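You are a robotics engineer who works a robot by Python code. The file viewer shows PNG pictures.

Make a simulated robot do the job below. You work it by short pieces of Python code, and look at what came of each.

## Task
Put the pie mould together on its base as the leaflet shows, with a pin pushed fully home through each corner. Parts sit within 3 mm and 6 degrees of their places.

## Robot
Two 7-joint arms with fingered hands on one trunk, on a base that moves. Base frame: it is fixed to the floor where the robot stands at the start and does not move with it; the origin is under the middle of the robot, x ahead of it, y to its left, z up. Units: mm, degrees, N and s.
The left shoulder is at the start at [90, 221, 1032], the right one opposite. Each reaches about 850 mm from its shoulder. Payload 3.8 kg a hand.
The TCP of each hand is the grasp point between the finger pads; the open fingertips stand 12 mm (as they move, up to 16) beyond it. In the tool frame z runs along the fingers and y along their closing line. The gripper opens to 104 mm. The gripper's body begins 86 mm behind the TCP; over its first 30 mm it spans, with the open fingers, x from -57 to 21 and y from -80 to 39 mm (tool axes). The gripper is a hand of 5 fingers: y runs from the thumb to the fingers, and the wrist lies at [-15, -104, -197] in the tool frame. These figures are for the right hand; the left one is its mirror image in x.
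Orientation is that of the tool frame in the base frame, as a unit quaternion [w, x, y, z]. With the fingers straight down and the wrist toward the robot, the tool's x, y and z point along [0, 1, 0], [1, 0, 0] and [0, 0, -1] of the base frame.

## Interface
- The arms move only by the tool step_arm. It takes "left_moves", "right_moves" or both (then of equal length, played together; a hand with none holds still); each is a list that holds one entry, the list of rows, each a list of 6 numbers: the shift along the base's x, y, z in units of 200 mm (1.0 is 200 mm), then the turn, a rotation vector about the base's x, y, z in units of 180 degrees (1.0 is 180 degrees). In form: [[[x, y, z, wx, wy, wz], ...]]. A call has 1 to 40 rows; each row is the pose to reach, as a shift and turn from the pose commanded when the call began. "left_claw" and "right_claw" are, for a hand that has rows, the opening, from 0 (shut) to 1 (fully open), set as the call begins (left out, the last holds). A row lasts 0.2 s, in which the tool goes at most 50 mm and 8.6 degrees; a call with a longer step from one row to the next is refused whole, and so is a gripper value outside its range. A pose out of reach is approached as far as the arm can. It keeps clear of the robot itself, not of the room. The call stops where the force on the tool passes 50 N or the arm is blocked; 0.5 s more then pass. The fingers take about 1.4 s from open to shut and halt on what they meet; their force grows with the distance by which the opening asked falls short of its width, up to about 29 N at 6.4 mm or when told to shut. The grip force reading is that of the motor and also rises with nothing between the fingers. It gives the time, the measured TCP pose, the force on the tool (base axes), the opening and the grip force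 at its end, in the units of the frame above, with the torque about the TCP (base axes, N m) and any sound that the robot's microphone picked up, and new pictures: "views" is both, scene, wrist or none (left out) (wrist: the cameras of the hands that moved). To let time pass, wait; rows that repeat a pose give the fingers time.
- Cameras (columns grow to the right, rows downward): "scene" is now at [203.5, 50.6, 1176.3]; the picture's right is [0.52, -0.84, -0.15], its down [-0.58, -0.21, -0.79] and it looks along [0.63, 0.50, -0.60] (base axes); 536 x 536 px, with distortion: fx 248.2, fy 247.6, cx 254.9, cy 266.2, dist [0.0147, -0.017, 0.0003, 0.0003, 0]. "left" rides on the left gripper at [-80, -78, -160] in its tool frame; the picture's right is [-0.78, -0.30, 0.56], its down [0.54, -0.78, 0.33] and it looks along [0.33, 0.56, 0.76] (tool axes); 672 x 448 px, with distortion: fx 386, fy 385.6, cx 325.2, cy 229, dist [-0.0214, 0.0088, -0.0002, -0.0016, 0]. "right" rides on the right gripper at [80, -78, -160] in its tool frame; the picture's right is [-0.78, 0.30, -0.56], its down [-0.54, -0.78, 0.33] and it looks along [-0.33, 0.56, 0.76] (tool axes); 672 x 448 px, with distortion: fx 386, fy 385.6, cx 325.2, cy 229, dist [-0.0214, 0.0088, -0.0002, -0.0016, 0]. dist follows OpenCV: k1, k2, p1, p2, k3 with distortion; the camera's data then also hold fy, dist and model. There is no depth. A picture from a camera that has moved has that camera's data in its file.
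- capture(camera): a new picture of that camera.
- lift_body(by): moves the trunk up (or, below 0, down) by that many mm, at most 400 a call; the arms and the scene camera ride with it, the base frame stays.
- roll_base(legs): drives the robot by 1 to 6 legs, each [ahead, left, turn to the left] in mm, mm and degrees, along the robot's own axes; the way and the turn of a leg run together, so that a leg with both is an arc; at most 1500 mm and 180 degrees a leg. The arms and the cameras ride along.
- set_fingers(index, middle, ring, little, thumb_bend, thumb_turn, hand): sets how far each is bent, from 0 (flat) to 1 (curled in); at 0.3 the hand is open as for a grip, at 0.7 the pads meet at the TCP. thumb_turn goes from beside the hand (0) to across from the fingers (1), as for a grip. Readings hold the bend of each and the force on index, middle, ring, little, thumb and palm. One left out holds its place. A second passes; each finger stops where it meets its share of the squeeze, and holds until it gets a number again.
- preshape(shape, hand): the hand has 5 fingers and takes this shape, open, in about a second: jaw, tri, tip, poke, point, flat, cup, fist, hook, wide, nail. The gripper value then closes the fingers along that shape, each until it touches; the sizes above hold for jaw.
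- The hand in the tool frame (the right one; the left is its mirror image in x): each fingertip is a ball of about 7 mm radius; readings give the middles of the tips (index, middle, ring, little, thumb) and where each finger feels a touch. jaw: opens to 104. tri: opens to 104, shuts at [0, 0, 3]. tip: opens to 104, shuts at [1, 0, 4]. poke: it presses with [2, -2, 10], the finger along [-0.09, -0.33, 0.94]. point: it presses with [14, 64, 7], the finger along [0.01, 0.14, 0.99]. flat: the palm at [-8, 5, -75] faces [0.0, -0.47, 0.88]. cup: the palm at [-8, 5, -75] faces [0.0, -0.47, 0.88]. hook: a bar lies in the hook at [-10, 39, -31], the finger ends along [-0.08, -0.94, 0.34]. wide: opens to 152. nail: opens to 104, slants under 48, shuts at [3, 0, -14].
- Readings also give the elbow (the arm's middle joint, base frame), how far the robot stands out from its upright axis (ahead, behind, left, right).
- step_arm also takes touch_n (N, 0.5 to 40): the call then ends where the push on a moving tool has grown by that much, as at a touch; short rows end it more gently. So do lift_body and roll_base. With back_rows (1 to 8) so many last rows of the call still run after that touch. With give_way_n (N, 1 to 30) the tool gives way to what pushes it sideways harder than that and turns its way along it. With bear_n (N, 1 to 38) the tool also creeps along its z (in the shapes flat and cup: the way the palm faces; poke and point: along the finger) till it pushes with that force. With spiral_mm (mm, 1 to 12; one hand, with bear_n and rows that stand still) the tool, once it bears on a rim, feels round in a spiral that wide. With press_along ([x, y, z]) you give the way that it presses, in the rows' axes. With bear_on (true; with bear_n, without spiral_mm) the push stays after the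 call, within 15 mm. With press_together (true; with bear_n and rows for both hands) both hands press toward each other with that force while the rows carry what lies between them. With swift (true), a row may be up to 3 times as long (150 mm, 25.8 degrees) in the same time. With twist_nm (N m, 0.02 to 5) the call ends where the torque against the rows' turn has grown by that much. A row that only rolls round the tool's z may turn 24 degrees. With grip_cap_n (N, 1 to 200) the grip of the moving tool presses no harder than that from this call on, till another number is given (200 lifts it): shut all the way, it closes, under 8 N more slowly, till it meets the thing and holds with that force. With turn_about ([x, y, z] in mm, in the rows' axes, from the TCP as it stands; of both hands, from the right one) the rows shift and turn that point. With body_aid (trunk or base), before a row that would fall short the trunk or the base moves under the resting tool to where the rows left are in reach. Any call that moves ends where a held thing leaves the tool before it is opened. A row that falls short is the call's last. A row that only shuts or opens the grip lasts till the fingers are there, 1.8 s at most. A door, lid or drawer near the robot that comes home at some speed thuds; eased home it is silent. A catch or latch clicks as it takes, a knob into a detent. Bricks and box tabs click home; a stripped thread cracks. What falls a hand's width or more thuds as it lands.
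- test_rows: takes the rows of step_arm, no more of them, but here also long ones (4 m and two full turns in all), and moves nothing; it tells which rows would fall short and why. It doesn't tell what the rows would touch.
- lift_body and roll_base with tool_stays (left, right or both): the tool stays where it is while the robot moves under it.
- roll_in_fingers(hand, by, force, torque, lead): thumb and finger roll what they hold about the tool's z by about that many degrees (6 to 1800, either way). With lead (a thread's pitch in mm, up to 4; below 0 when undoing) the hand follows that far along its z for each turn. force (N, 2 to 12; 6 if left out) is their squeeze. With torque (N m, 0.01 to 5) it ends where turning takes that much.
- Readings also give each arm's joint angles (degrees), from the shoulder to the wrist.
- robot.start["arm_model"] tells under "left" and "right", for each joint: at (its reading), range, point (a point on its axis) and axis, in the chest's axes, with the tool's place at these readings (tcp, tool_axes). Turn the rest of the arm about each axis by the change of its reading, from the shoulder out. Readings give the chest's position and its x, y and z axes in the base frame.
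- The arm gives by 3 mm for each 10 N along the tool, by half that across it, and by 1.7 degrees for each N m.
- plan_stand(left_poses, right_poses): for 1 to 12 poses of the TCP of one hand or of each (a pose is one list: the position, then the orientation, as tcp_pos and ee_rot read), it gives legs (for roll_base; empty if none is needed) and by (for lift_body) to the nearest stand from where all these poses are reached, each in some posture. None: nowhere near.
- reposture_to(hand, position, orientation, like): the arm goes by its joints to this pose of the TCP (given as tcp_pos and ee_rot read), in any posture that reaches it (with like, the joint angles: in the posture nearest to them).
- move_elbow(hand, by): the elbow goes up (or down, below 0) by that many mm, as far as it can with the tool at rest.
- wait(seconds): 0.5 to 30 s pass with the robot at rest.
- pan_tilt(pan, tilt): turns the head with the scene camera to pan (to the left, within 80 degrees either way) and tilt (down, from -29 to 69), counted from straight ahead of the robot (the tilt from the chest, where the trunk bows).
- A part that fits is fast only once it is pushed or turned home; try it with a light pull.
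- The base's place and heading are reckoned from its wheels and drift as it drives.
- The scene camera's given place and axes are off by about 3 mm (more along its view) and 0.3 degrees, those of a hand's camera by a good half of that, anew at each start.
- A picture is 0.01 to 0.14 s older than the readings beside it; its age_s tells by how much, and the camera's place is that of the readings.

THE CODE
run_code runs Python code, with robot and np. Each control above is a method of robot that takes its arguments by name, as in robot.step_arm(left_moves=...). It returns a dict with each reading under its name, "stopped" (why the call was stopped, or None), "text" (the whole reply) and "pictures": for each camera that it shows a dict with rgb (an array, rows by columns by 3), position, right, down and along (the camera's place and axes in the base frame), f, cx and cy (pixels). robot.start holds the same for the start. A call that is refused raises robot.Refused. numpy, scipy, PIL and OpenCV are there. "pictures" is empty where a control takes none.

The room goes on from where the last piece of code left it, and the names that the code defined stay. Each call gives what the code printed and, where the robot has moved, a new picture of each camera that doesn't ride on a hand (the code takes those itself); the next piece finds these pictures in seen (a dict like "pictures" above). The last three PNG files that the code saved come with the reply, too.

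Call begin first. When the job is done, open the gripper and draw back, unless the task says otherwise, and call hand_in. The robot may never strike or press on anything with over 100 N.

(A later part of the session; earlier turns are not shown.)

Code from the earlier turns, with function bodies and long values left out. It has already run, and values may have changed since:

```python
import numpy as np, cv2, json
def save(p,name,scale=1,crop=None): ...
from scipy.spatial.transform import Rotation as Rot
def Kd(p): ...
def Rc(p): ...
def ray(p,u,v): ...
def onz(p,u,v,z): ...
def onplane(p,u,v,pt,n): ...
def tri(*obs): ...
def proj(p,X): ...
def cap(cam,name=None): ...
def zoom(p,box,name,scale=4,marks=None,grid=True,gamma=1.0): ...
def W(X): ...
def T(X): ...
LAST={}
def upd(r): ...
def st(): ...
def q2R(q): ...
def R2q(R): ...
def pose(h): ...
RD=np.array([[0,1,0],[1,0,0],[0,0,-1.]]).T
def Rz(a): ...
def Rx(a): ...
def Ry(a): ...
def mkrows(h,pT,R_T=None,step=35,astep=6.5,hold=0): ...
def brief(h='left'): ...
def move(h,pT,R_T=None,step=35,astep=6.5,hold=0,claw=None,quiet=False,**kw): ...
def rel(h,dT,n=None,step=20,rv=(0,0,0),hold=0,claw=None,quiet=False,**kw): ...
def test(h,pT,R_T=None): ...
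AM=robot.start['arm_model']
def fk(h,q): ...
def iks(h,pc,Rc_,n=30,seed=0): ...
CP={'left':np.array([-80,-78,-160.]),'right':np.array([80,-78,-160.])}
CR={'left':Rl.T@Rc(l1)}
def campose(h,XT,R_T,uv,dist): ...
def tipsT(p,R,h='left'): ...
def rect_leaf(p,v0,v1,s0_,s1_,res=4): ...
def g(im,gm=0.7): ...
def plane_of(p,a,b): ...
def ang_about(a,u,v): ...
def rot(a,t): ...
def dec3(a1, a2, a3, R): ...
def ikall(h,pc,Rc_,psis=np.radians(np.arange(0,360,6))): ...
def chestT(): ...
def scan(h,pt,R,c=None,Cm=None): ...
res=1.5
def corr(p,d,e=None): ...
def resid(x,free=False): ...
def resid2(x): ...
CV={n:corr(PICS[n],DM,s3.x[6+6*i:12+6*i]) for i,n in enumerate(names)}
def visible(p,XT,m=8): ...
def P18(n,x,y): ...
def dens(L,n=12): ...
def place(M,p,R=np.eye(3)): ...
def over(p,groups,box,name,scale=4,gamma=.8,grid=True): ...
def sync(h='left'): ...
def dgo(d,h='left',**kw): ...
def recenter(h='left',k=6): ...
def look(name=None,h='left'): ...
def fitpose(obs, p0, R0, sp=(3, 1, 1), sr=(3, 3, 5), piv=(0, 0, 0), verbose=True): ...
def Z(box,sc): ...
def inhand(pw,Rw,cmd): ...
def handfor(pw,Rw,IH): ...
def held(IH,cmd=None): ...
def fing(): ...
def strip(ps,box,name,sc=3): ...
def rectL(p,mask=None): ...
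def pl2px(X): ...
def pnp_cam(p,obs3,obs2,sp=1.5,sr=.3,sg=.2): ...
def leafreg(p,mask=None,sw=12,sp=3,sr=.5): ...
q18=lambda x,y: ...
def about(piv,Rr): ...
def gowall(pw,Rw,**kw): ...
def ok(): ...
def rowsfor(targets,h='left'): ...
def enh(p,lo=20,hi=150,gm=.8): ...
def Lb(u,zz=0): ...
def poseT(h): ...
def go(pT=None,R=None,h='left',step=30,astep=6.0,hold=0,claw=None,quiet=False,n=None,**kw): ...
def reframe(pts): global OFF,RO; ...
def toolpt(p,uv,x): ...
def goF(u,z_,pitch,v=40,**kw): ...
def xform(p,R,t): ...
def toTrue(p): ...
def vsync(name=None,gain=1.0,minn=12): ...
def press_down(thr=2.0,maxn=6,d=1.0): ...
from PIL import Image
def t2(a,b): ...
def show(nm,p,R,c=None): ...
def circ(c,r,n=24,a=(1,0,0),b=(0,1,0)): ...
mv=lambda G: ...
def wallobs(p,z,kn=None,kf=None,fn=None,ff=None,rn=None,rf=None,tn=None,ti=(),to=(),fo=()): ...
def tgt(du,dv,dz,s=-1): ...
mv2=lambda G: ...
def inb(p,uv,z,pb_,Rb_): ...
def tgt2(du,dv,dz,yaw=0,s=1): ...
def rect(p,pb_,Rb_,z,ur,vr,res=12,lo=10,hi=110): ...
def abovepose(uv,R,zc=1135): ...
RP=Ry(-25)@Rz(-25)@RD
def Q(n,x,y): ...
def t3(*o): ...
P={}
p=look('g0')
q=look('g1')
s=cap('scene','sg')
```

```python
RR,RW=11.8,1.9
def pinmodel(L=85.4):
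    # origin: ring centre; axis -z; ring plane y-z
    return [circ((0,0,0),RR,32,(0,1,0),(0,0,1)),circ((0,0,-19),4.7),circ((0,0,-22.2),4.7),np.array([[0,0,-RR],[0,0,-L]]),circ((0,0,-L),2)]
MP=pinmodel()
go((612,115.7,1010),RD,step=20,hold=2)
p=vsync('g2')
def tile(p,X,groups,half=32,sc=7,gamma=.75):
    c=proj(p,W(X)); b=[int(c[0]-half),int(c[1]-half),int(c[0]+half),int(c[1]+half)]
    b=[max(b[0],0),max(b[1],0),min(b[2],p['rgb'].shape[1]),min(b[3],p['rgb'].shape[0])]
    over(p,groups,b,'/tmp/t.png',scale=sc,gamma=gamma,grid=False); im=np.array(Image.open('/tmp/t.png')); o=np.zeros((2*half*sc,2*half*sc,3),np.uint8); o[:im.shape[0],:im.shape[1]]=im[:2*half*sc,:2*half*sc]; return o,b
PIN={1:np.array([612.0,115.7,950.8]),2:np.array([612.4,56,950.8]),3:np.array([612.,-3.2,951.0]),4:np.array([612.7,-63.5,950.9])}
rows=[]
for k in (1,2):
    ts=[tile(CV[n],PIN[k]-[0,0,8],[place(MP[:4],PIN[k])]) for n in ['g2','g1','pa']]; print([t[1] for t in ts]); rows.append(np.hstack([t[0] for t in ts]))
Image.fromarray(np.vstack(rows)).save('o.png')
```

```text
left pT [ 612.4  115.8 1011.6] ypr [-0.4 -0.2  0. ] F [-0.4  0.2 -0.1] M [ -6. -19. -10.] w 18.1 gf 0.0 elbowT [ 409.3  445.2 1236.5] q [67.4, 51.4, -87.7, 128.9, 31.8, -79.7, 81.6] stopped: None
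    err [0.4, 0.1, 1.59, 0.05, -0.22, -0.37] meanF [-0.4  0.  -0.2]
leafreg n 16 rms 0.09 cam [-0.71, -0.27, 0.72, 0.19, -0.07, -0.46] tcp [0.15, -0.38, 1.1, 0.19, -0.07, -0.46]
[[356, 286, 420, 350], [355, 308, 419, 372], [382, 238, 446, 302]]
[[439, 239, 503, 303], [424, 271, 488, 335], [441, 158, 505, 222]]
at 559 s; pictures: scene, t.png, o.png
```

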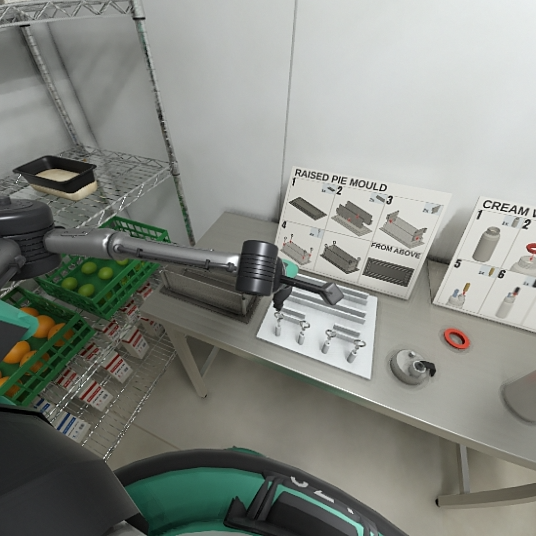

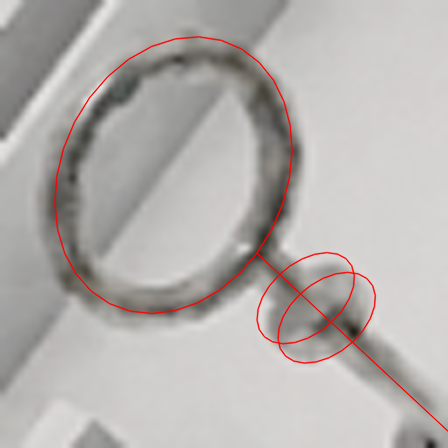

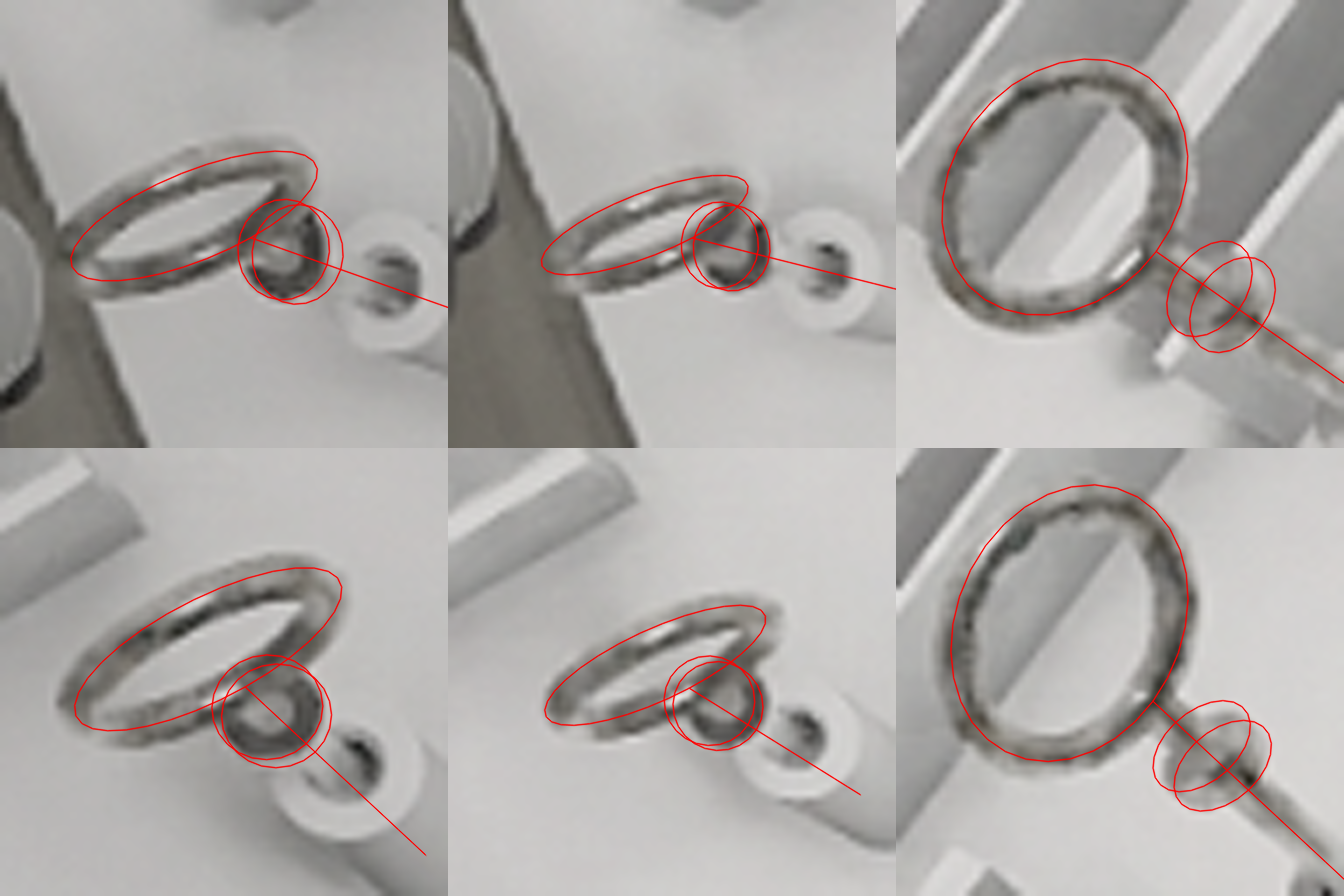

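```python
RR=11.0
def pinmodel(L=85.2):
    return [circ((0,0,0),RR,32,(0,1,0),(0,0,1)),circ((0,0,-19),4.3),circ((0,0,-22),4.3),np.array([[0,0,-RR],[0,0,-L]]),circ((0,0,-L),2)]
MP=pinmodel(); PIN[1]=np.array([612.0,116.0,950.8])
go((612.8,116.4,980),RD,step=15,hold=2,touch_n=3)
p=vsync('g3',minn=10)
r=go((612.8,116.4,964),RD,step=8,hold=3,touch_n=2); fing()
a=vsync('g4',gain=0)
ts=[tile(a,PIN[1]-[0,0,8],[place(MP[:4],PIN[1])],half=55,sc=9)[0]]
Image.fromarray(np.hstack(ts)).save('o.png')
```

```text
left pT [612.6 117.1 980.6] ypr [-0.1 -0.1  0.1] F [-0.1  0.   0.7] M [-45.  24. -30.] w 18.1 gf 0.1 elbowT [ 412.4  444.4 1227.4] q [65.7, 50.7, -91.0, 126.5, 27.7, -77.1, 83.7] stopped: None
    err [-0.22, 0.7, 0.59, 0.14, -0.15, -0.05] meanF [-0.2 -0.2 -0.1]
leafreg n 11 rms 0.07 cam [-0.54, 0.46, -0.14, 0.21, -0.04, -0.08] tcp [-0.32, 0.96, 0.22, 0.21, -0.04, -0.08]
left pT [613.4 116.1 963. ] ypr [ 0.2  0.1 -0.5] F [0.1 0.5 0.2] M [ 66.  11. -30.] w 18.1 gf 0.0 elbowT [ 408.8  439.  1220. ] q [63.9, 50.4, -91.6, 124.7, 25.9, -74.9, 84.3] stopped: None
    err [0.61, -0.29, -1.01, -0.48, 0.11, 0.2] meanF [-0.1 -0.2  0.1]
   tips [[-0.5, 15.6, 3.7], [8.9, -3.6, -47.3], [25.5, -6.7, -55.0], [37.9, -8.3, -62.3], [0.9, -16.6, 2.7]] F [0.0, 0.1, 0.1, 0.1, 0.0, 0.0] w 18.1 bend [0.63, 0.93, 0.95, 0.96, 0.63, 1.0]
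leafreg n 9 rms 0.05 cam [0.64, 0.69, -0.42, -0.41, 0.04, 0.01] tcp [0.51, -0.44, -1.06, -0.41, 0.04, 0.01]
at 563 s; pictures: scene, t.png, o.png
```

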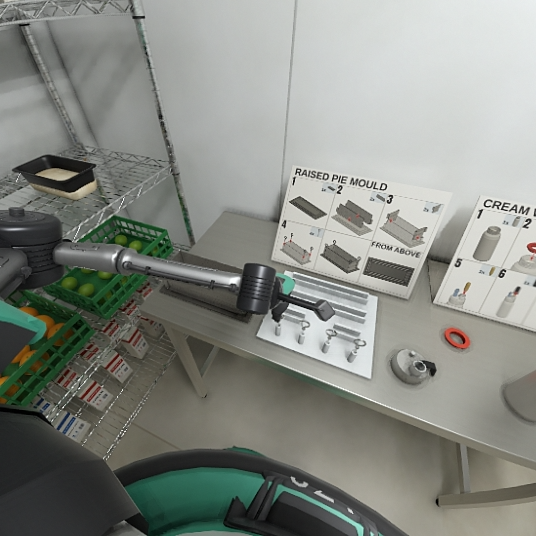

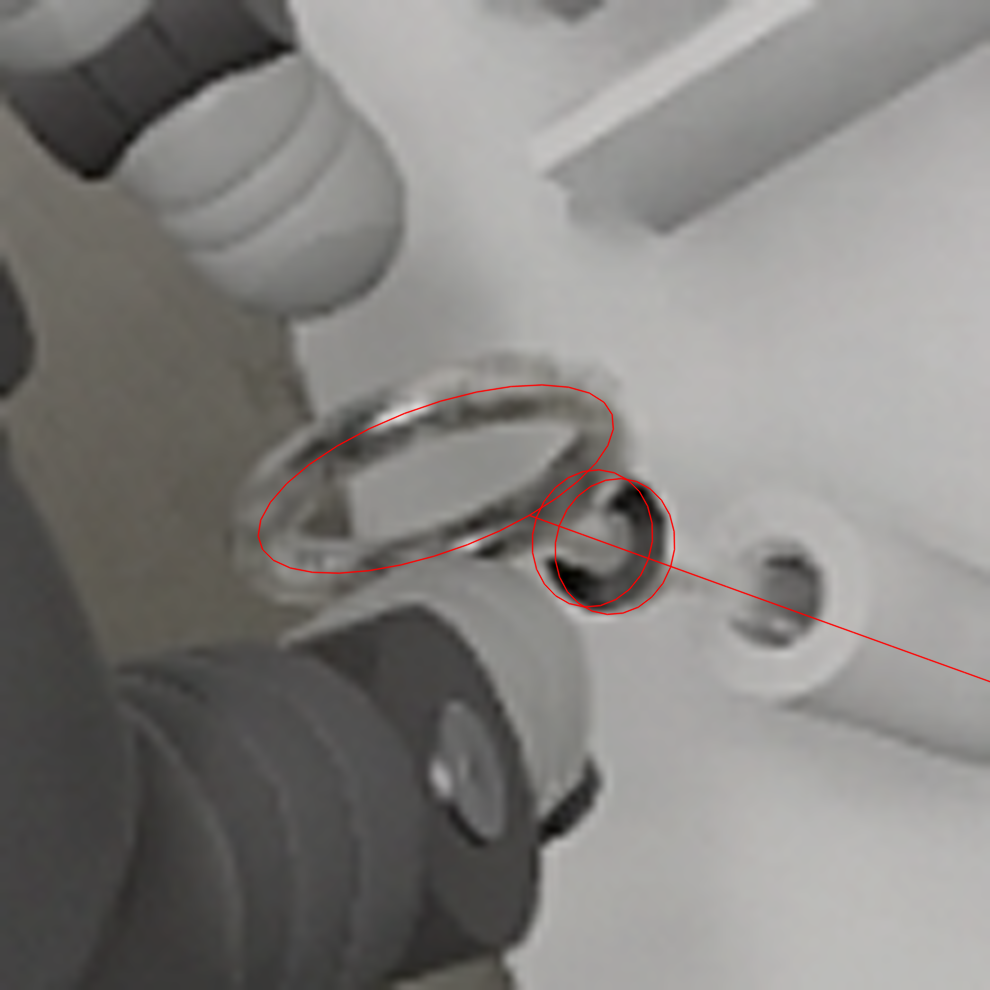

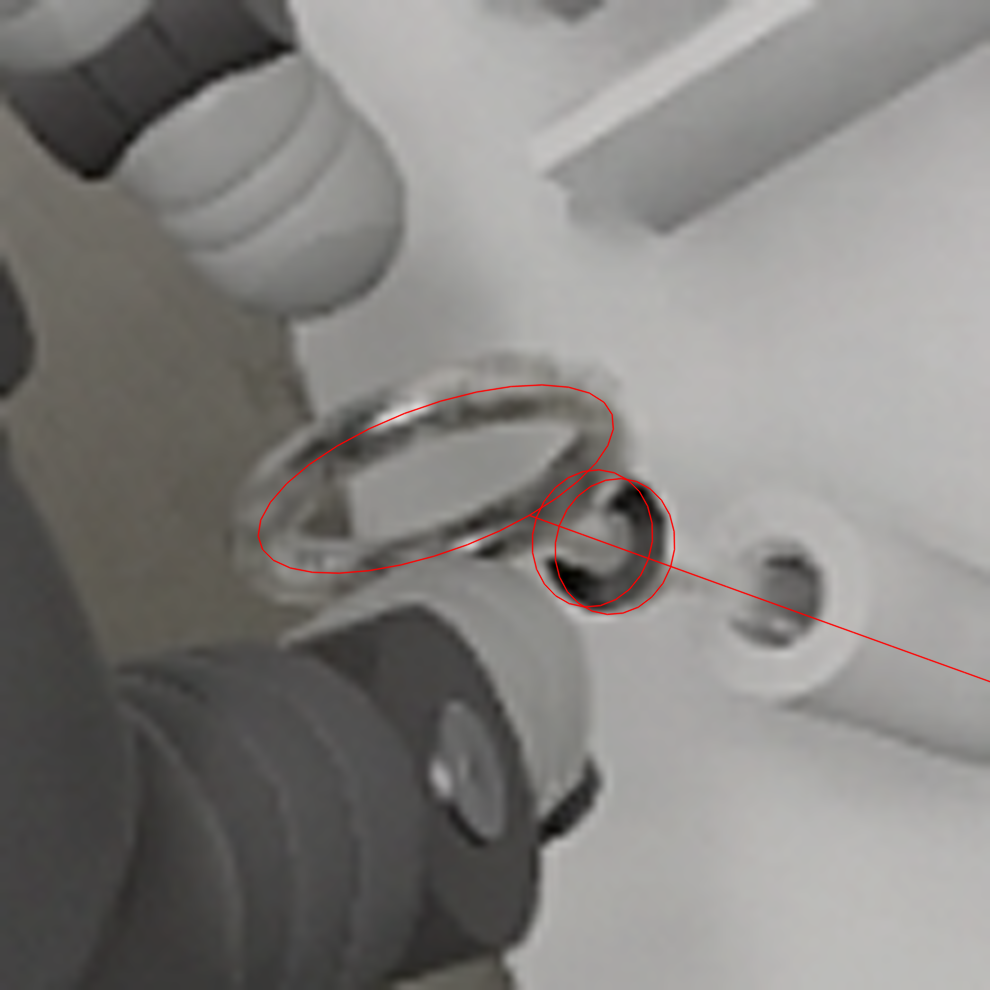

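```python
p=vsync('g4')
go((612.9,116.4,963.8),RD,hold=2,quiet=True)
r=go(hold=10,claw=0.0,grip_cap_n=4); fing()
a=look('g5')
print([l for l in r['text'].split('\n') if 'touch' in l.lower()][:3])
upd(robot.wait(seconds=3)); fing()
b=look('g6')
BX=[310,265,440,355]
strip([a,b],BX,'s.png',sc=6)
```

```text
leafreg n 9 rms 0.05 cam [0.63, 0.7, -0.47, -0.4, 0.04, 0.01] tcp [0.51, -0.42, -1.08, -0.4, 0.04, 0.01]
left pT [612.6 116.8 964.5] ypr [ 0.4 -0.1  0.1] F [ 0.6 -0.6 -0.1] M [ 23. -28. -10.] w 0.2 gf 4.0 elbowT [ 408.6  440.4 1221.3] q [64.0, 50.1, -91.6, 124.8, 25.7, -75.8, 84.5] stopped: None
    err [-0.33, 0.39, 0.69, 0.07, -0.06, 0.36] meanF [-0.   0.1  0.1]
   tips [[-1.1, 5.4, 3.8], [9.3, -4.2, -55.4], [25.4, -5.5, -61.5], [36.4, -7.1, -67.6], [0.0, -9.3, 3.2]] F [4.0, 0.1, 0.0, 0.0, 4.0, 0.1] w 0.2 bend [0.68, 0.98, 1.0, 1.0, 0.69, 1.0]
['left_touch: [[-1.0, 0.2, 3.0], -, -, -, [0.4, -4.6, 2.7]]']
   tips [[-2.4, 6.5, 4.4], [9.3, -4.2, -55.4], [25.2, -4.5, -62.9], [36.4, -7.1, -67.6], [-0.9, -9.2, 2.5]] F [3.8, 0.1, 0.0, 0.1, 3.9, 0.1] w 0.2 bend [0.69, 0.98, 1.0, 1.0, 0.69, 1.0]
at 569 s; pictures: scene, s.png
```

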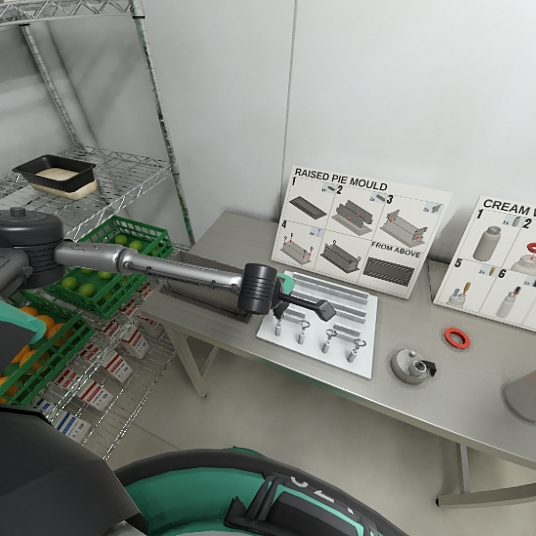

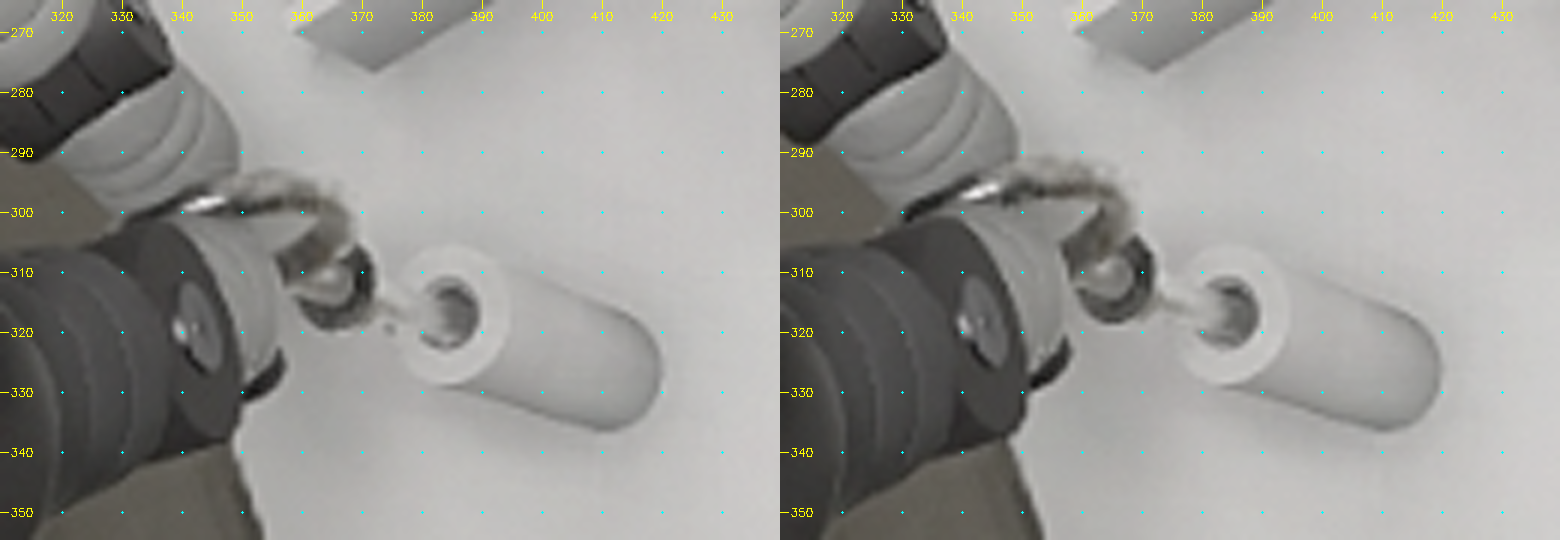

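```python
def tch(): print('   touch',LAST['left_touch'],'F',LAST['left_finger forces'][0],LAST['left_finger forces'][4],'tips',LAST['left_fingertips'][0],LAST['left_fingertips'][4])
def okp(): f=LAST['left_finger forces']; return f[0]>1.5 and f[4]>1.5
dgo((0,0,25),step=8,hold=2); tch(); a=look('g7')
upd(robot.wait(seconds=5)); tch(); b=look('g8')
upd(robot.wait(seconds=5)); tch(); c=look('g9')
BX=[320,275,440,355]
strip([a,b,c],BX,'s.png',sc=4.5)
```

```text
left pT [613.5 116.9 990. ] ypr [ 0.4 -0.1  0.1] F [-0.   0.9 -0.3] M [ 0.  0. 20.] w 0.2 gf 3.5 elbowT [ 411.7  443.2 1232.3] q [67.0, 50.8, -90.7, 127.2, 29.3, -77.9, 83.8] stopped: None
    err [0.57, 0.54, 1.19, 0.07, -0.06, 0.36] meanF [ 0.3 -0.4 -0.4]
   touch [[-0.7, 1.6, 2.7], None, None, None, [-0.5, -2.5, 3.3]] F 3.8 3.8 tips [-2.4, 6.5, 4.4] [-0.9, -9.2, 2.5]
   touch [[-0.6, 1.6, 3.7], None, None, None, [-1.5, -2.9, 1.7]] F 3.9 4.0 tips [-2.4, 6.5, 4.4] [-0.2, -8.8, 2.8]
   touch [[-0.8, 1.3, 2.7], None, None, None, [-1.5, -2.1, 2.0]] F 3.9 4.1 tips [-2.4, 6.5, 4.4] [-1.2, -8.9, 2.7]
at 581 s; pictures: scene, s.png
```

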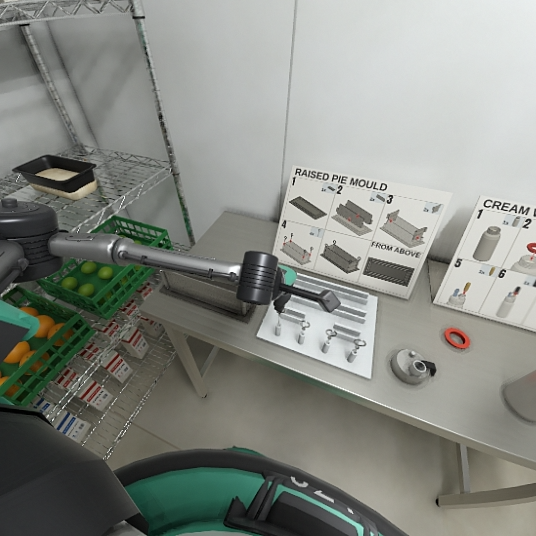

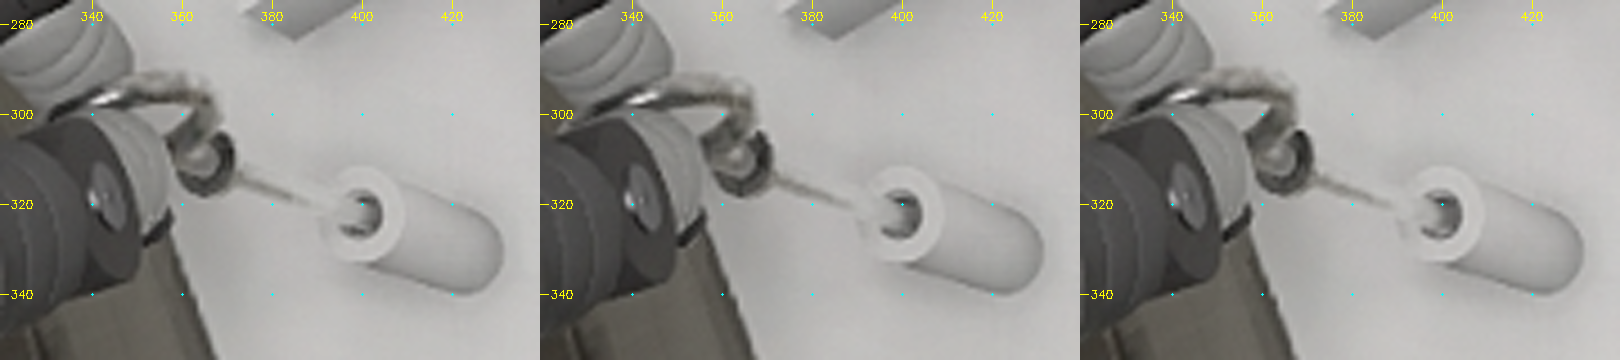

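```python
dgo((0,0,27),step=6,hold=2); tch(); a=look('g10')
upd(robot.wait(seconds=3)); tch(); b=look('g11')
upd(robot.wait(seconds=5)); tch(); c=look('g12')
BX=[320,275,450,365]
strip([enh(x,60,220,1) for x in (a,b,c)],BX,'s.png',sc=4)
zoom(enh(c,100,220,1),BX,'z.png',scale=10,grid=False)
```

```text
left pT [ 611.6  116.2 1016. ] ypr [ 0.4 -0.1  0.1] F [0.8 0.2 0. ] M [ -6. -19.  10.] w 0.4 gf 4.5 elbowT [ 413.2  447.  1242.6] q [69.0, 51.5, -88.0, 129.2, 33.2, -80.4, 82.4] stopped: None
    err [-1.32, -0.24, 0.19, 0.07, -0.06, 0.36] meanF [-0.4  0.   0.3]
   touch [[-0.8, 0.9, 3.0], None, None, None, [-1.5, -3.0, 2.5]] F 3.9 4.0 tips [-2.4, 6.5, 4.4] [-1.0, -9.3, 3.4]
   touch [[-1.3, 1.4, 2.5], None, None, None, [-1.4, -2.5, 1.9]] F 3.9 4.0 tips [-2.4, 6.5, 4.4] [-1.0, -9.3, 3.4]
   touch [[-1.9, 0.6, 3.2], None, None, None, [-0.9, -3.0, 1.6]] F 4.0 3.8 tips [-2.4, 6.5, 4.4] [-1.3, -8.8, 2.4]
at 590 s; pictures: scene, s.png, z.png
```

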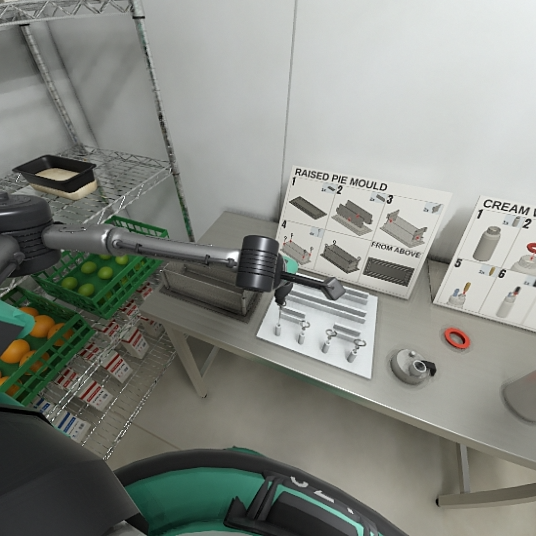

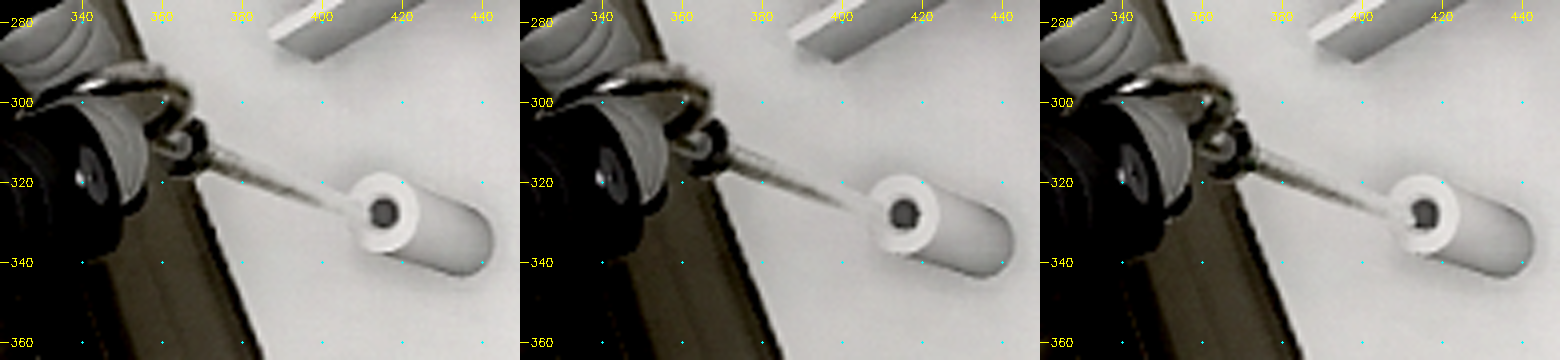

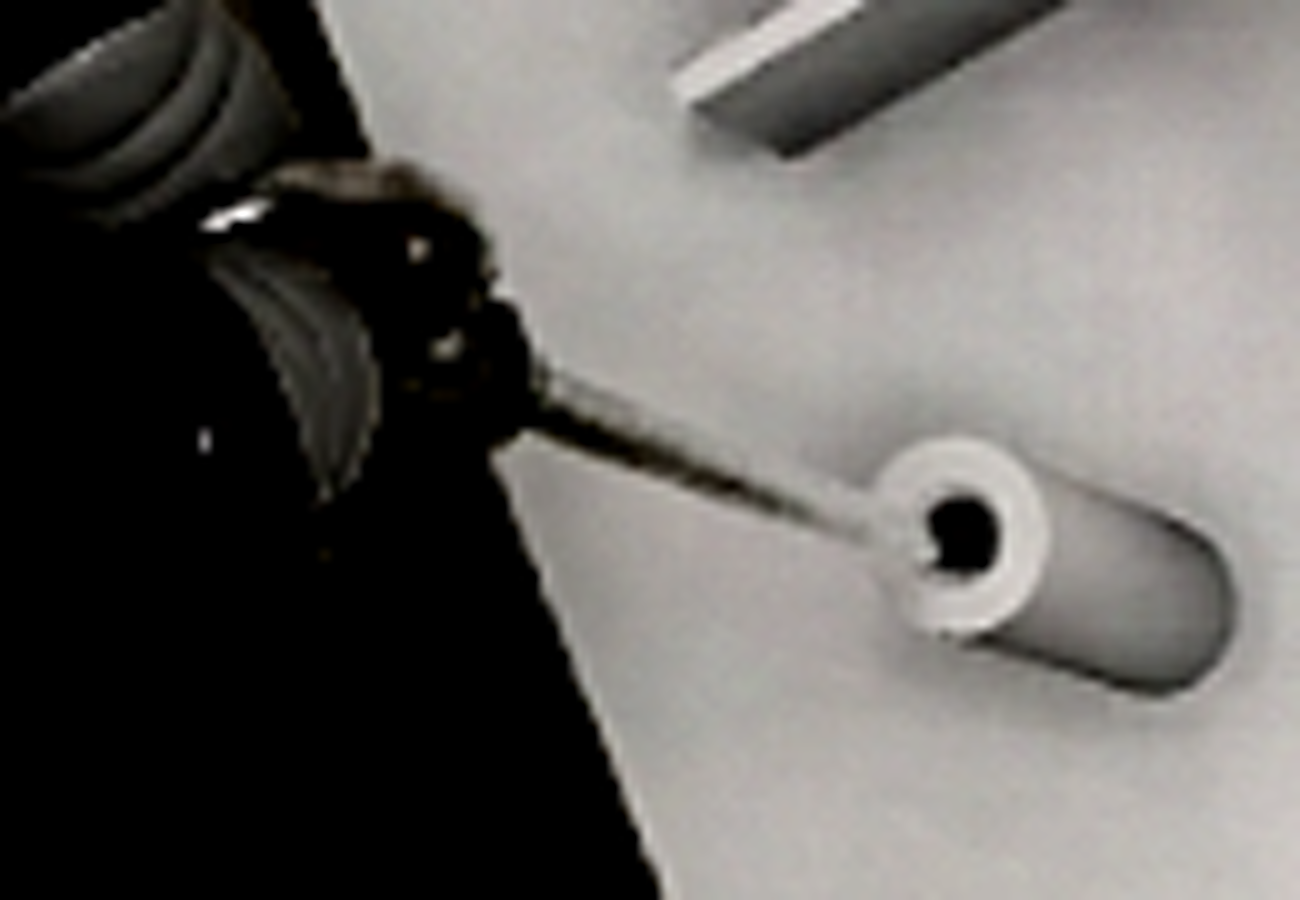

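```python
print(poseT('right'), LAST['right_joint angles'], T(LAST['right_elbow']), LAST['right_gripper_width'])
print([ (k,LAST[k]) for k in LAST if 'stand' in k or 'out' in k][:3])
def segd(P,a,b):
    d=b-a;t=np.clip((P-a)@d/(d@d),0,1);return np.linalg.norm(P-(a+t*d))
def boxd(P,lo,hi): return np.linalg.norm(np.maximum(0,np.maximum(np.array(lo)-P,P-np.array(hi))))
def clear_right(t,R,el,lefts):
    sph=[(t+R@[-15,-5,-45],55),(t+R@[-15,-40,-115],55),(t+R@[-15,-104,-197],65),(t+R@CP['right'],32)]
    w=t+R@[-15,-104,-197]
    sph+=[(w+(el-w)*f,50) for f in (.33,.66)]+[(el,75)]
    m=1e9
    for c,r in sph:
        ds=[boxd(c,(545,-900,0),(1100,505,890)),boxd(c,(595,-80,860),(630,70,965)),boxd(c,(615,200,860),(745,490,975)),boxd(c,(600,-260,860),(710,-150,940)),boxd(c,(-100,-230,0),(330,260,1500))+0]
        for L in lefts:
            L=np.array(L,float)
            ds+=[segd(c,L,L+[0,0,-100])-15,segd(c,L+[0,10,50],L+[-104,15,197])-55,np.linalg.norm(c-(L+[-78,-80,160]))-32,segd(c,L+[-104,15,197],np.array([400,460,1250.]))-55]
        if c is el: ds=ds[:4]+ds[5:]
        m=min(m,min(ds)-r)
    return m
def search(targets,lefts,N=4000,seed=0,dist=(190,270),az=(-10,100),el=(5,25)):
    rng=np.random.default_rng(seed);X=np.mean(targets,0);out=[]
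    for i in range(N):
        a=np.radians(rng.uniform(*az));e=np.radians(rng.uniform(*el));d=rng.uniform(*dist)
        dirv=np.array([np.cos(a)*np.cos(e),np.sin(a)*np.cos(e),-np.sin(e)]);C=X-dirv*d
        uv=(rng.uniform(120,300),rng.uniform(100,220));dc=np.array([(uv[0]-325)/386,(uv[1]-229)/386,1]);dc/=np.linalg.norm(dc);dt=CR['right']@dc
        R=Rot.align_vectors([dirv],[dt])[0].as_matrix();R=Rot.from_rotvec(dirv*rng.uniform(-np.pi,np.pi)).as_matrix()@R
        t=C-R@CP['right']
        if clear_right(t,R,t+R@[-15,-104,-197],lefts)<30: continue
        out.append((t,R,C,d,uv))
    return out
lefts=[(634,219,1061),(726,219,1061),(634,219,975),(726,219,975),(612,55,964),(612,55,1060)]
cands=search([(634,219,965),(726,219,965)],lefts[:4],N=3000,dist=(200,290))
print(len(cands))
res=[]
for t,R,C,d,uv in cands[:150]:
    o=scan('right',t,R)
    if not o: continue
    best=max(o[:25],key=lambda a:min(a[0],clear_right(t,R,a[2],lefts[:4])))
    res.append((min(best[0],clear_right(t,R,best[2],lefts[:4])),t,R,C,d,uv,best,Rot.from_matrix(R@poseT('right')[1].T).magnitude()*57.3))
res.sort(key=lambda a:-a[0])
for r_ in res[:8]: print(round(r_[0]),'tcp',r_[1],'cam',r_[3],round(r_[4]),np.round(r_[5]),'q',np.round(r_[6][1]),'el',r_[6][2],'turn',round(r_[7]),'z',r_[2][:,2])
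```

```text
(array([ 588.7, -217.3, 1271.4]), array([[-0.,  1., -0.],
       [ 1.,  0.,  0.],
       [ 0., -0., -1.]])) [69.0, 69.1, -34.8, 133.1, -104.3, 100.7, -126.9] [ 344.1 -473.5 1294.2] 103.8
[('stands out', [456.0, 378.0, 488.0, 564.0]), ("right joints allow a turn about the tool's z of", [300.0, -30.0]), ("left joints allow a turn about the tool's z of", [240.0, -90.0])]
Traceback (most recent call last):
  File "code142", line 31, in <module>
    cands=search([(634,219,965),(726,219,965)],lefts[:4],N=3000,dist=(200,290))
  File "code142", line 24, in search
    uv=(rng.uniform(120,300),rng.uniform(100,220));dc=np.array([(uv[0]-325)/386,(uv[1]-229)/386,1]);dc/=np.linalg.norm(dc);dt=CR['right']@dc
                                                                                                                              ~~^^^^^^^^^
KeyError: 'right'
at 590 s; pictures: none, as the robot has not moved
```

```python
def orth(M): U,S,Vt=np.linalg.svd(M); return U@Vt
CP['right']=np.array([80.,-78,-160]); CR['right']=orth(np.array([[-0.78,0.30,-0.56],[-0.54,-0.78,0.33],[-0.33,0.56,0.76]]).T)
print('right' in AM)
cands=search([(634,219,965),(726,219,965)],lefts[:4],N=3000,dist=(200,290))
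print(len(cands))
def rank(cands,lefts,n=150):
    res=[]
    for t,R,C,d,uv in cands[:n]:
        o=scan('right',t,R)
        if not o: continue
        best=max(o[:25],key=lambda a:min(a[0],clear_right(t,R,a[2],lefts)))
        res.append((min(best[0],clear_right(t,R,best[2],lefts)),t,R,C,d,uv,best,Rot.from_matrix(R@poseT('right')[1].T).magnitude()*57.3))
    res.sort(key=lambda a:-a[0])
    for r_ in res[:8]: print(round(r_[0]),'tcp',r_[1],'cam',r_[3],round(r_[4]),np.round(r_[5]),'q',np.round(r_[6][1]),'el',r_[6][2],'turn',round(r_[7]),'z',r_[2][:,2],'y',r_[2][:,1])
    return res
res=rank(cands,lefts[:4])
```

```text
True
36
51 tcp [727.7  86.9 991.7] cam [ 564.9   12.1 1069. ] 259 [159. 122.] q [ 63.  33. -91.  93.  11. -12.  46.] el [ 453.8 -342.8 1195.2] turn 68 z [ 0.4  0.4 -0.8] y [0.4 0.8 0.5]
50 tcp [ 734.8   73.4 1014.5] cam [ 575.8  -19.5 1079.1] 284 [167. 110.] q [ 68.  36. -92.  94.  52.  -8.  -3.] el [ 458.1 -353.7 1218. ] turn 80 z [ 0.5  0.3 -0.8] y [0.2 0.9 0.5]
46 tcp [ 715.1   86.7 1010.9] cam [ 540.4    2.2 1031.1] 266 [147. 144.] q [ 64.  36. -98.  98. 116.  20. -73.] el [ 446.9 -356.1 1197.7] turn 80 z [ 0.6  0.4 -0.6] y [0.2 0.7 0.7]
43 tcp [729.2 106.4 953.9] cam [ 603.3    6.8 1064.9] 247 [183. 140.] q [ 63.  26. -92.  75. -42.  11. 116.] el [ 467.4 -307.4 1188.1] turn 66 z [ 0.1  0.5 -0.9] y [0.5 0.7 0.5]
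43 tcp [ 767.9  117.5 1014.3] cam [ 650.1  -33.7 1050.4] 268 [149. 153.] q [ 68.  20. -92.  60.  -6.  35.  51.] el [ 485.9 -278.6 1206.9] turn 99 z [ 0.3  0.6 -0.7] y [-0.1  0.8  0.6]
42 tcp [ 753.    94.2 1006.3] cam [ 622.2  -46.9 1038.7] 282 [190. 128.] q [ 67.  28. -93.  74.  -7.  24.  45.] el [ 471.9 -319.  1207.4] turn 99 z [ 0.5  0.6 -0.7] y [-0.2  0.8  0.5]
41 tcp [ 749.3  114.  1038.4] cam [ 643.2  -47.4 1066.2] 287 [172. 171.] q [ 69.  24. -89.  69. -19.  35.  52.] el [ 482.6 -301.1 1216.2] turn 110 z [ 0.4  0.6 -0.7] y [-0.3  0.8  0.5]
40 tcp [719.3  84.3 960.3] cam [ 578.5   -1.7 1064.4] 262 [199. 111.] q [ 63.  31. -92.  86.  78.  -8. -12.] el [ 456.9 -334.9 1192.7] turn 66 z [ 0.2  0.4 -0.9] y [0.4 0.8 0.5]
at 590 s; pictures: none, as the robot has not moved
```

```python
go((612.9,116.4,1075),RD,step=12); tch(); assert okp()
a=look('h0')
go((634.7,219.8,1072),RD,step=12,hold=3); tch(); assert okp()
p=look('h1')
BX=[320,275,460,375]
zoom(p,BX,'z.png',scale=10,grid=False,gamma=.7)
zoom(a,BX,'z2.png',scale=7,grid=False,gamma=1)
Image.fromarray(p['rgb']).resize((1210,806),Image.LANCZOS).save('w7.png')
```

```text
left pT [ 613.2  116.5 1074.9] ypr [ 0.4 -0.1  0.1] F [ 0.8 -0.6 -0.4] M [-18. -26.  10.] w 0.3 gf 4.1 elbowT [ 416.3  446.6 1265.6] q [75.1, 52.2, -83.1, 132.0, 42.7, -85.3, 80.1] stopped: None
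    err [0.29, 0.11, -0.11, 0.07, -0.06, 0.36] meanF 
   touch [[-0.9, 1.0, 2.7], None, None, None, [-1.2, -2.9, 2.2]] F 3.9 3.9 tips [-2.4, 6.5, 4.4] [0.9, -8.7, 3.0]
left pT [ 635.1  220.8 1073.2] ypr [ 0.4 -0.1  0.1] F [-0.1  0.3 -0.6] M [-7. 13.  0.] w 0.3 gf 4.6 elbowT [ 337.9  499.6 1283.5] q [72.6, 71.2, -79.9, 131.1, 47.5, -70.9, 65.9] stopped: None
    err [0.41, 0.96, 1.18, 0.07, -0.06, 0.36] meanF [ 0.2  0.1 -0.3]
   touch [[-1.2, 1.0, 3.7], None, None, None, [-1.1, -3.0, 2.2]] F 3.9 3.7 tips [-2.4, 6.5, 4.4] [0.9, -8.7, 3.0]
at 594 s; pictures: scene, z.png, z2.png, w7.png
```

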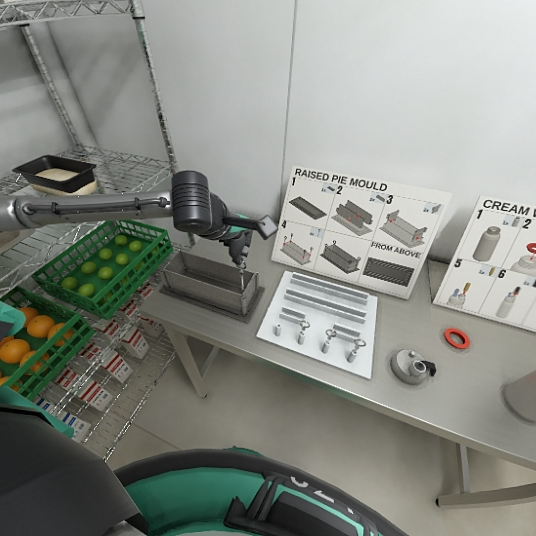

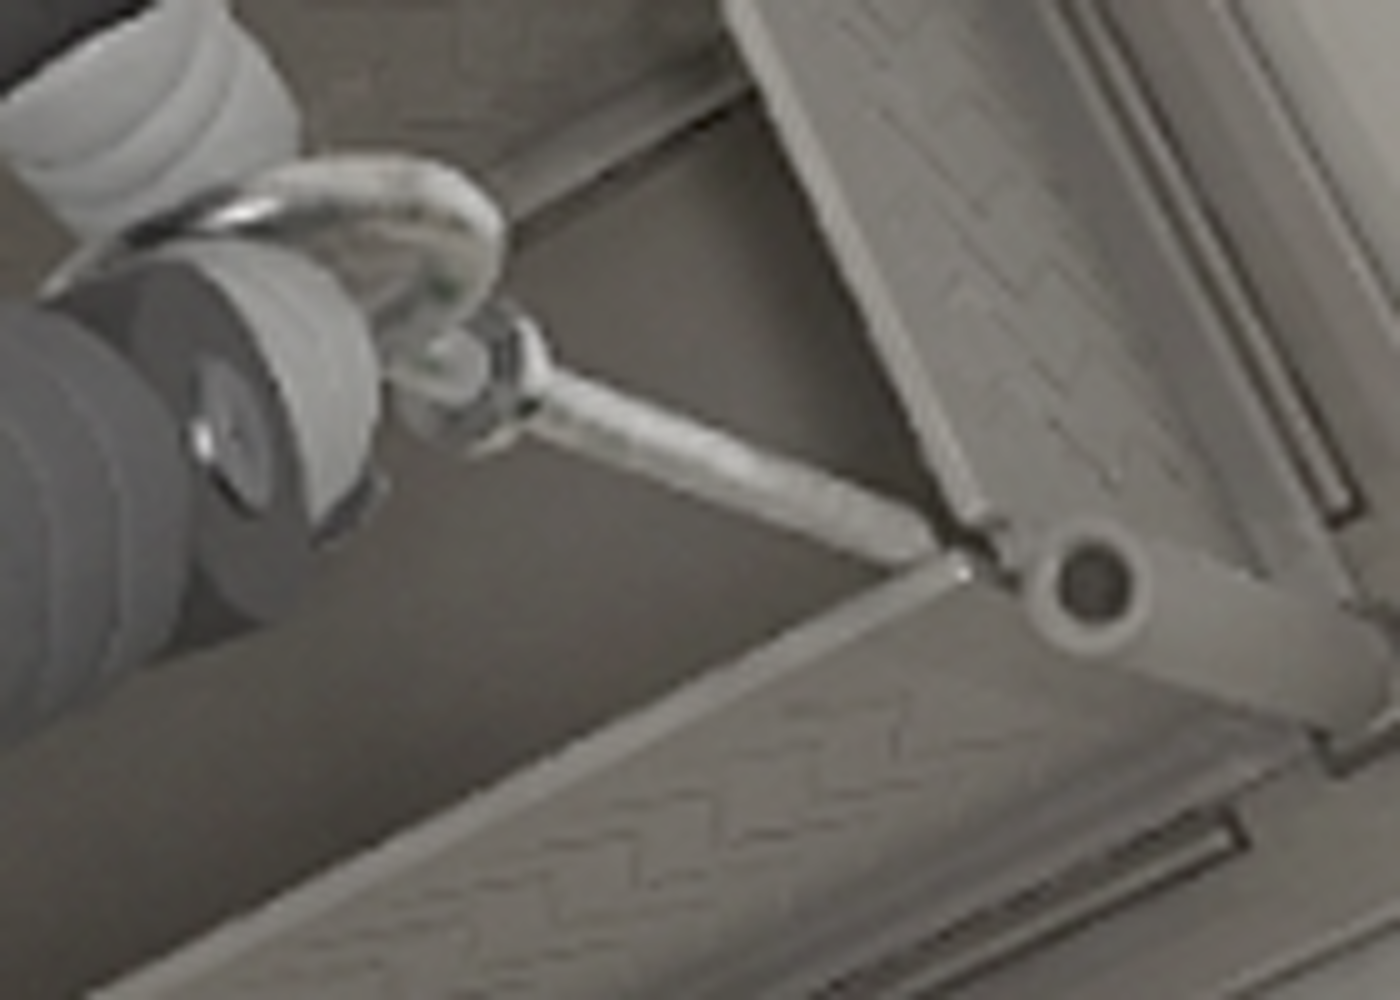

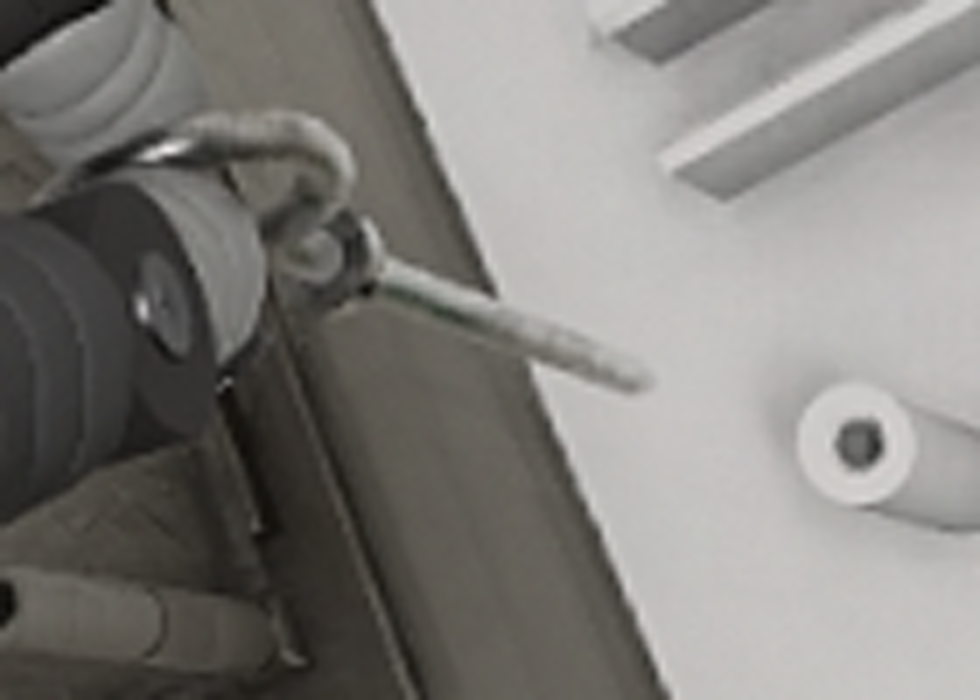

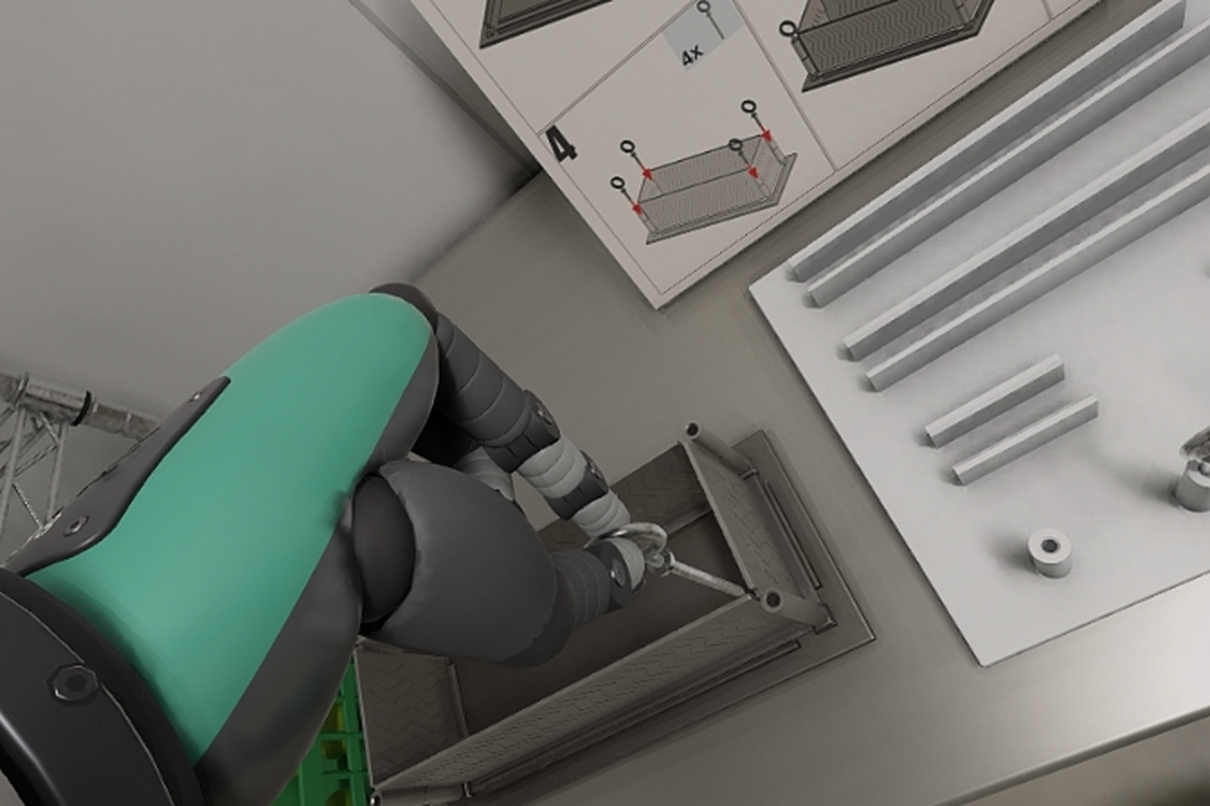

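```python
lefts=[(634,219,1072),(634,219,975)]
cands=search([(634,219,975)],lefts,N=9000,dist=(200,280),az=(-10,80),el=(5,28),seed=2)
print(len(cands))
q0=np.array(LAST['right_joint angles']);res=[]
for t,R,C,d,uv in cands[:260]:
    o=[a for a in scan('right',t,R) if a[1][5]>20 and a[1][4]<-10 and a[1][6]<0]
    if not o: continue
    best=max(o[:20],key=lambda a:min(a[0],clear_right(t,R,a[2],lefts)))
    res.append((min(best[0],clear_right(t,R,best[2],lefts)),t,R,C,d,uv,best,Rot.from_matrix(R@poseT('right')[1].T).magnitude()*57.3))
res.sort(key=lambda a:-a[0])
for r_ in res[:10]: print(round(r_[0]),'tcp',r_[1],'cam',r_[3],round(r_[4]),np.round(r_[5]),'q',np.round(r_[6][1]),'el',r_[6][2],'turn',round(r_[7]),'z',r_[2][:,2],'y',r_[2][:,1])
```

```text
151
34 tcp [ 519.   176.3 1011.1] cam [ 593.2    1.5 1056.3] 236 [176. 113.] q [ 34.  33. -75. 108. -99.  23. -56.] el [ 370.8 -342.4 1102.3] turn 123 z [-0.1  1.   0.3] y [ 0.2  0.3 -0.9]
33 tcp [508.1 175.  993. ] cam [ 572.1    7.1 1069.1] 240 [162. 109.] q [  37.   34.  -81.  111. -124.   22.  -39.] el [ 378.3 -346.7 1110.5] turn 113 z [-0.1  1.   0.1] y [ 0.3  0.2 -0.9]
32 tcp [520.5 178.  998.1] cam [ 579.4   -0.3 1051.4] 239 [127. 182.] q [  45.   33.  -87.  112. -127.   23.   -6.] el [ 404.4 -343.7 1130.7] turn 130 z [0.1 1.  0.1] y [-0.   0.1 -1. ]
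31 tcp [502.4 177.7 981.7] cam [ 568.3   22.8 1080.4] 232 [121. 116.] q [  40.   32.  -83.  113. -133.   32.  -27.] el [ 391.6 -339.  1115.9] turn 108 z [-0.1  1.  -0. ] y [ 0.3  0.  -1. ]
31 tcp [ 526.7  184.1 1009.3] cam [ 575.8    0.5 1053.4] 239 [133. 195.] q [  34.   30.  -75.  113. -128.   33.   -3.] el [ 376.7 -331.4 1099.9] turn 138 z [0.2 1.  0.1] y [-0.1  0.2 -1. ]
30 tcp [531.3 151.7 979.3] cam [ 592.2   -1.3 1083.9] 249 [123. 219.] q [  57.   35.  -96.  114. -131.   31.   -6.] el [ 435.7 -349.7 1173. ] turn 112 z [ 0.   1.  -0.1] y [ 0.2 -0.1 -1. ]
30 tcp [529.7 168.2 998.3] cam [ 582.8   -1.7 1078.3] 249 [154. 190.] q [  40.   33.  -80.  114. -133.   34.  -11.] el [ 390.4 -344.1 1118.3] turn 121 z [0.1 1.  0. ] y [ 0.1  0.  -1. ]
28 tcp [502.2 150.2 998.2] cam [ 562.3  -14.7 1083.5] 267 [167. 111.] q [  37.   39.  -82.  116. -128.   22.  -38.] el [ 372.4 -369.9 1123.4] turn 110 z [-0.1  1.   0.1] y [ 0.4  0.1 -0.9]
28 tcp [ 517.6  187.3 1005. ] cam [ 567.6    8.  1063.7] 238 [137. 162.] q [  35.   31.  -78.  114. -136.   31.   -5.] el [ 379.  -332.6 1102.3] turn 129 z [0.2 1.  0.1] y [ 0.   0.1 -1. ]
28 tcp [ 507.8  142.7 1019. ] cam [ 578.5  -18.3 1103.7] 276 [195. 101.] q [  42.   41.  -82.  116. -113.   23.  -49.] el [ 384.4 -377.6 1140.3] turn 109 z [-0.2  1.   0.1] y [ 0.4  0.2 -0.9]
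at 594 s; pictures: none, as the robot has not moved
```

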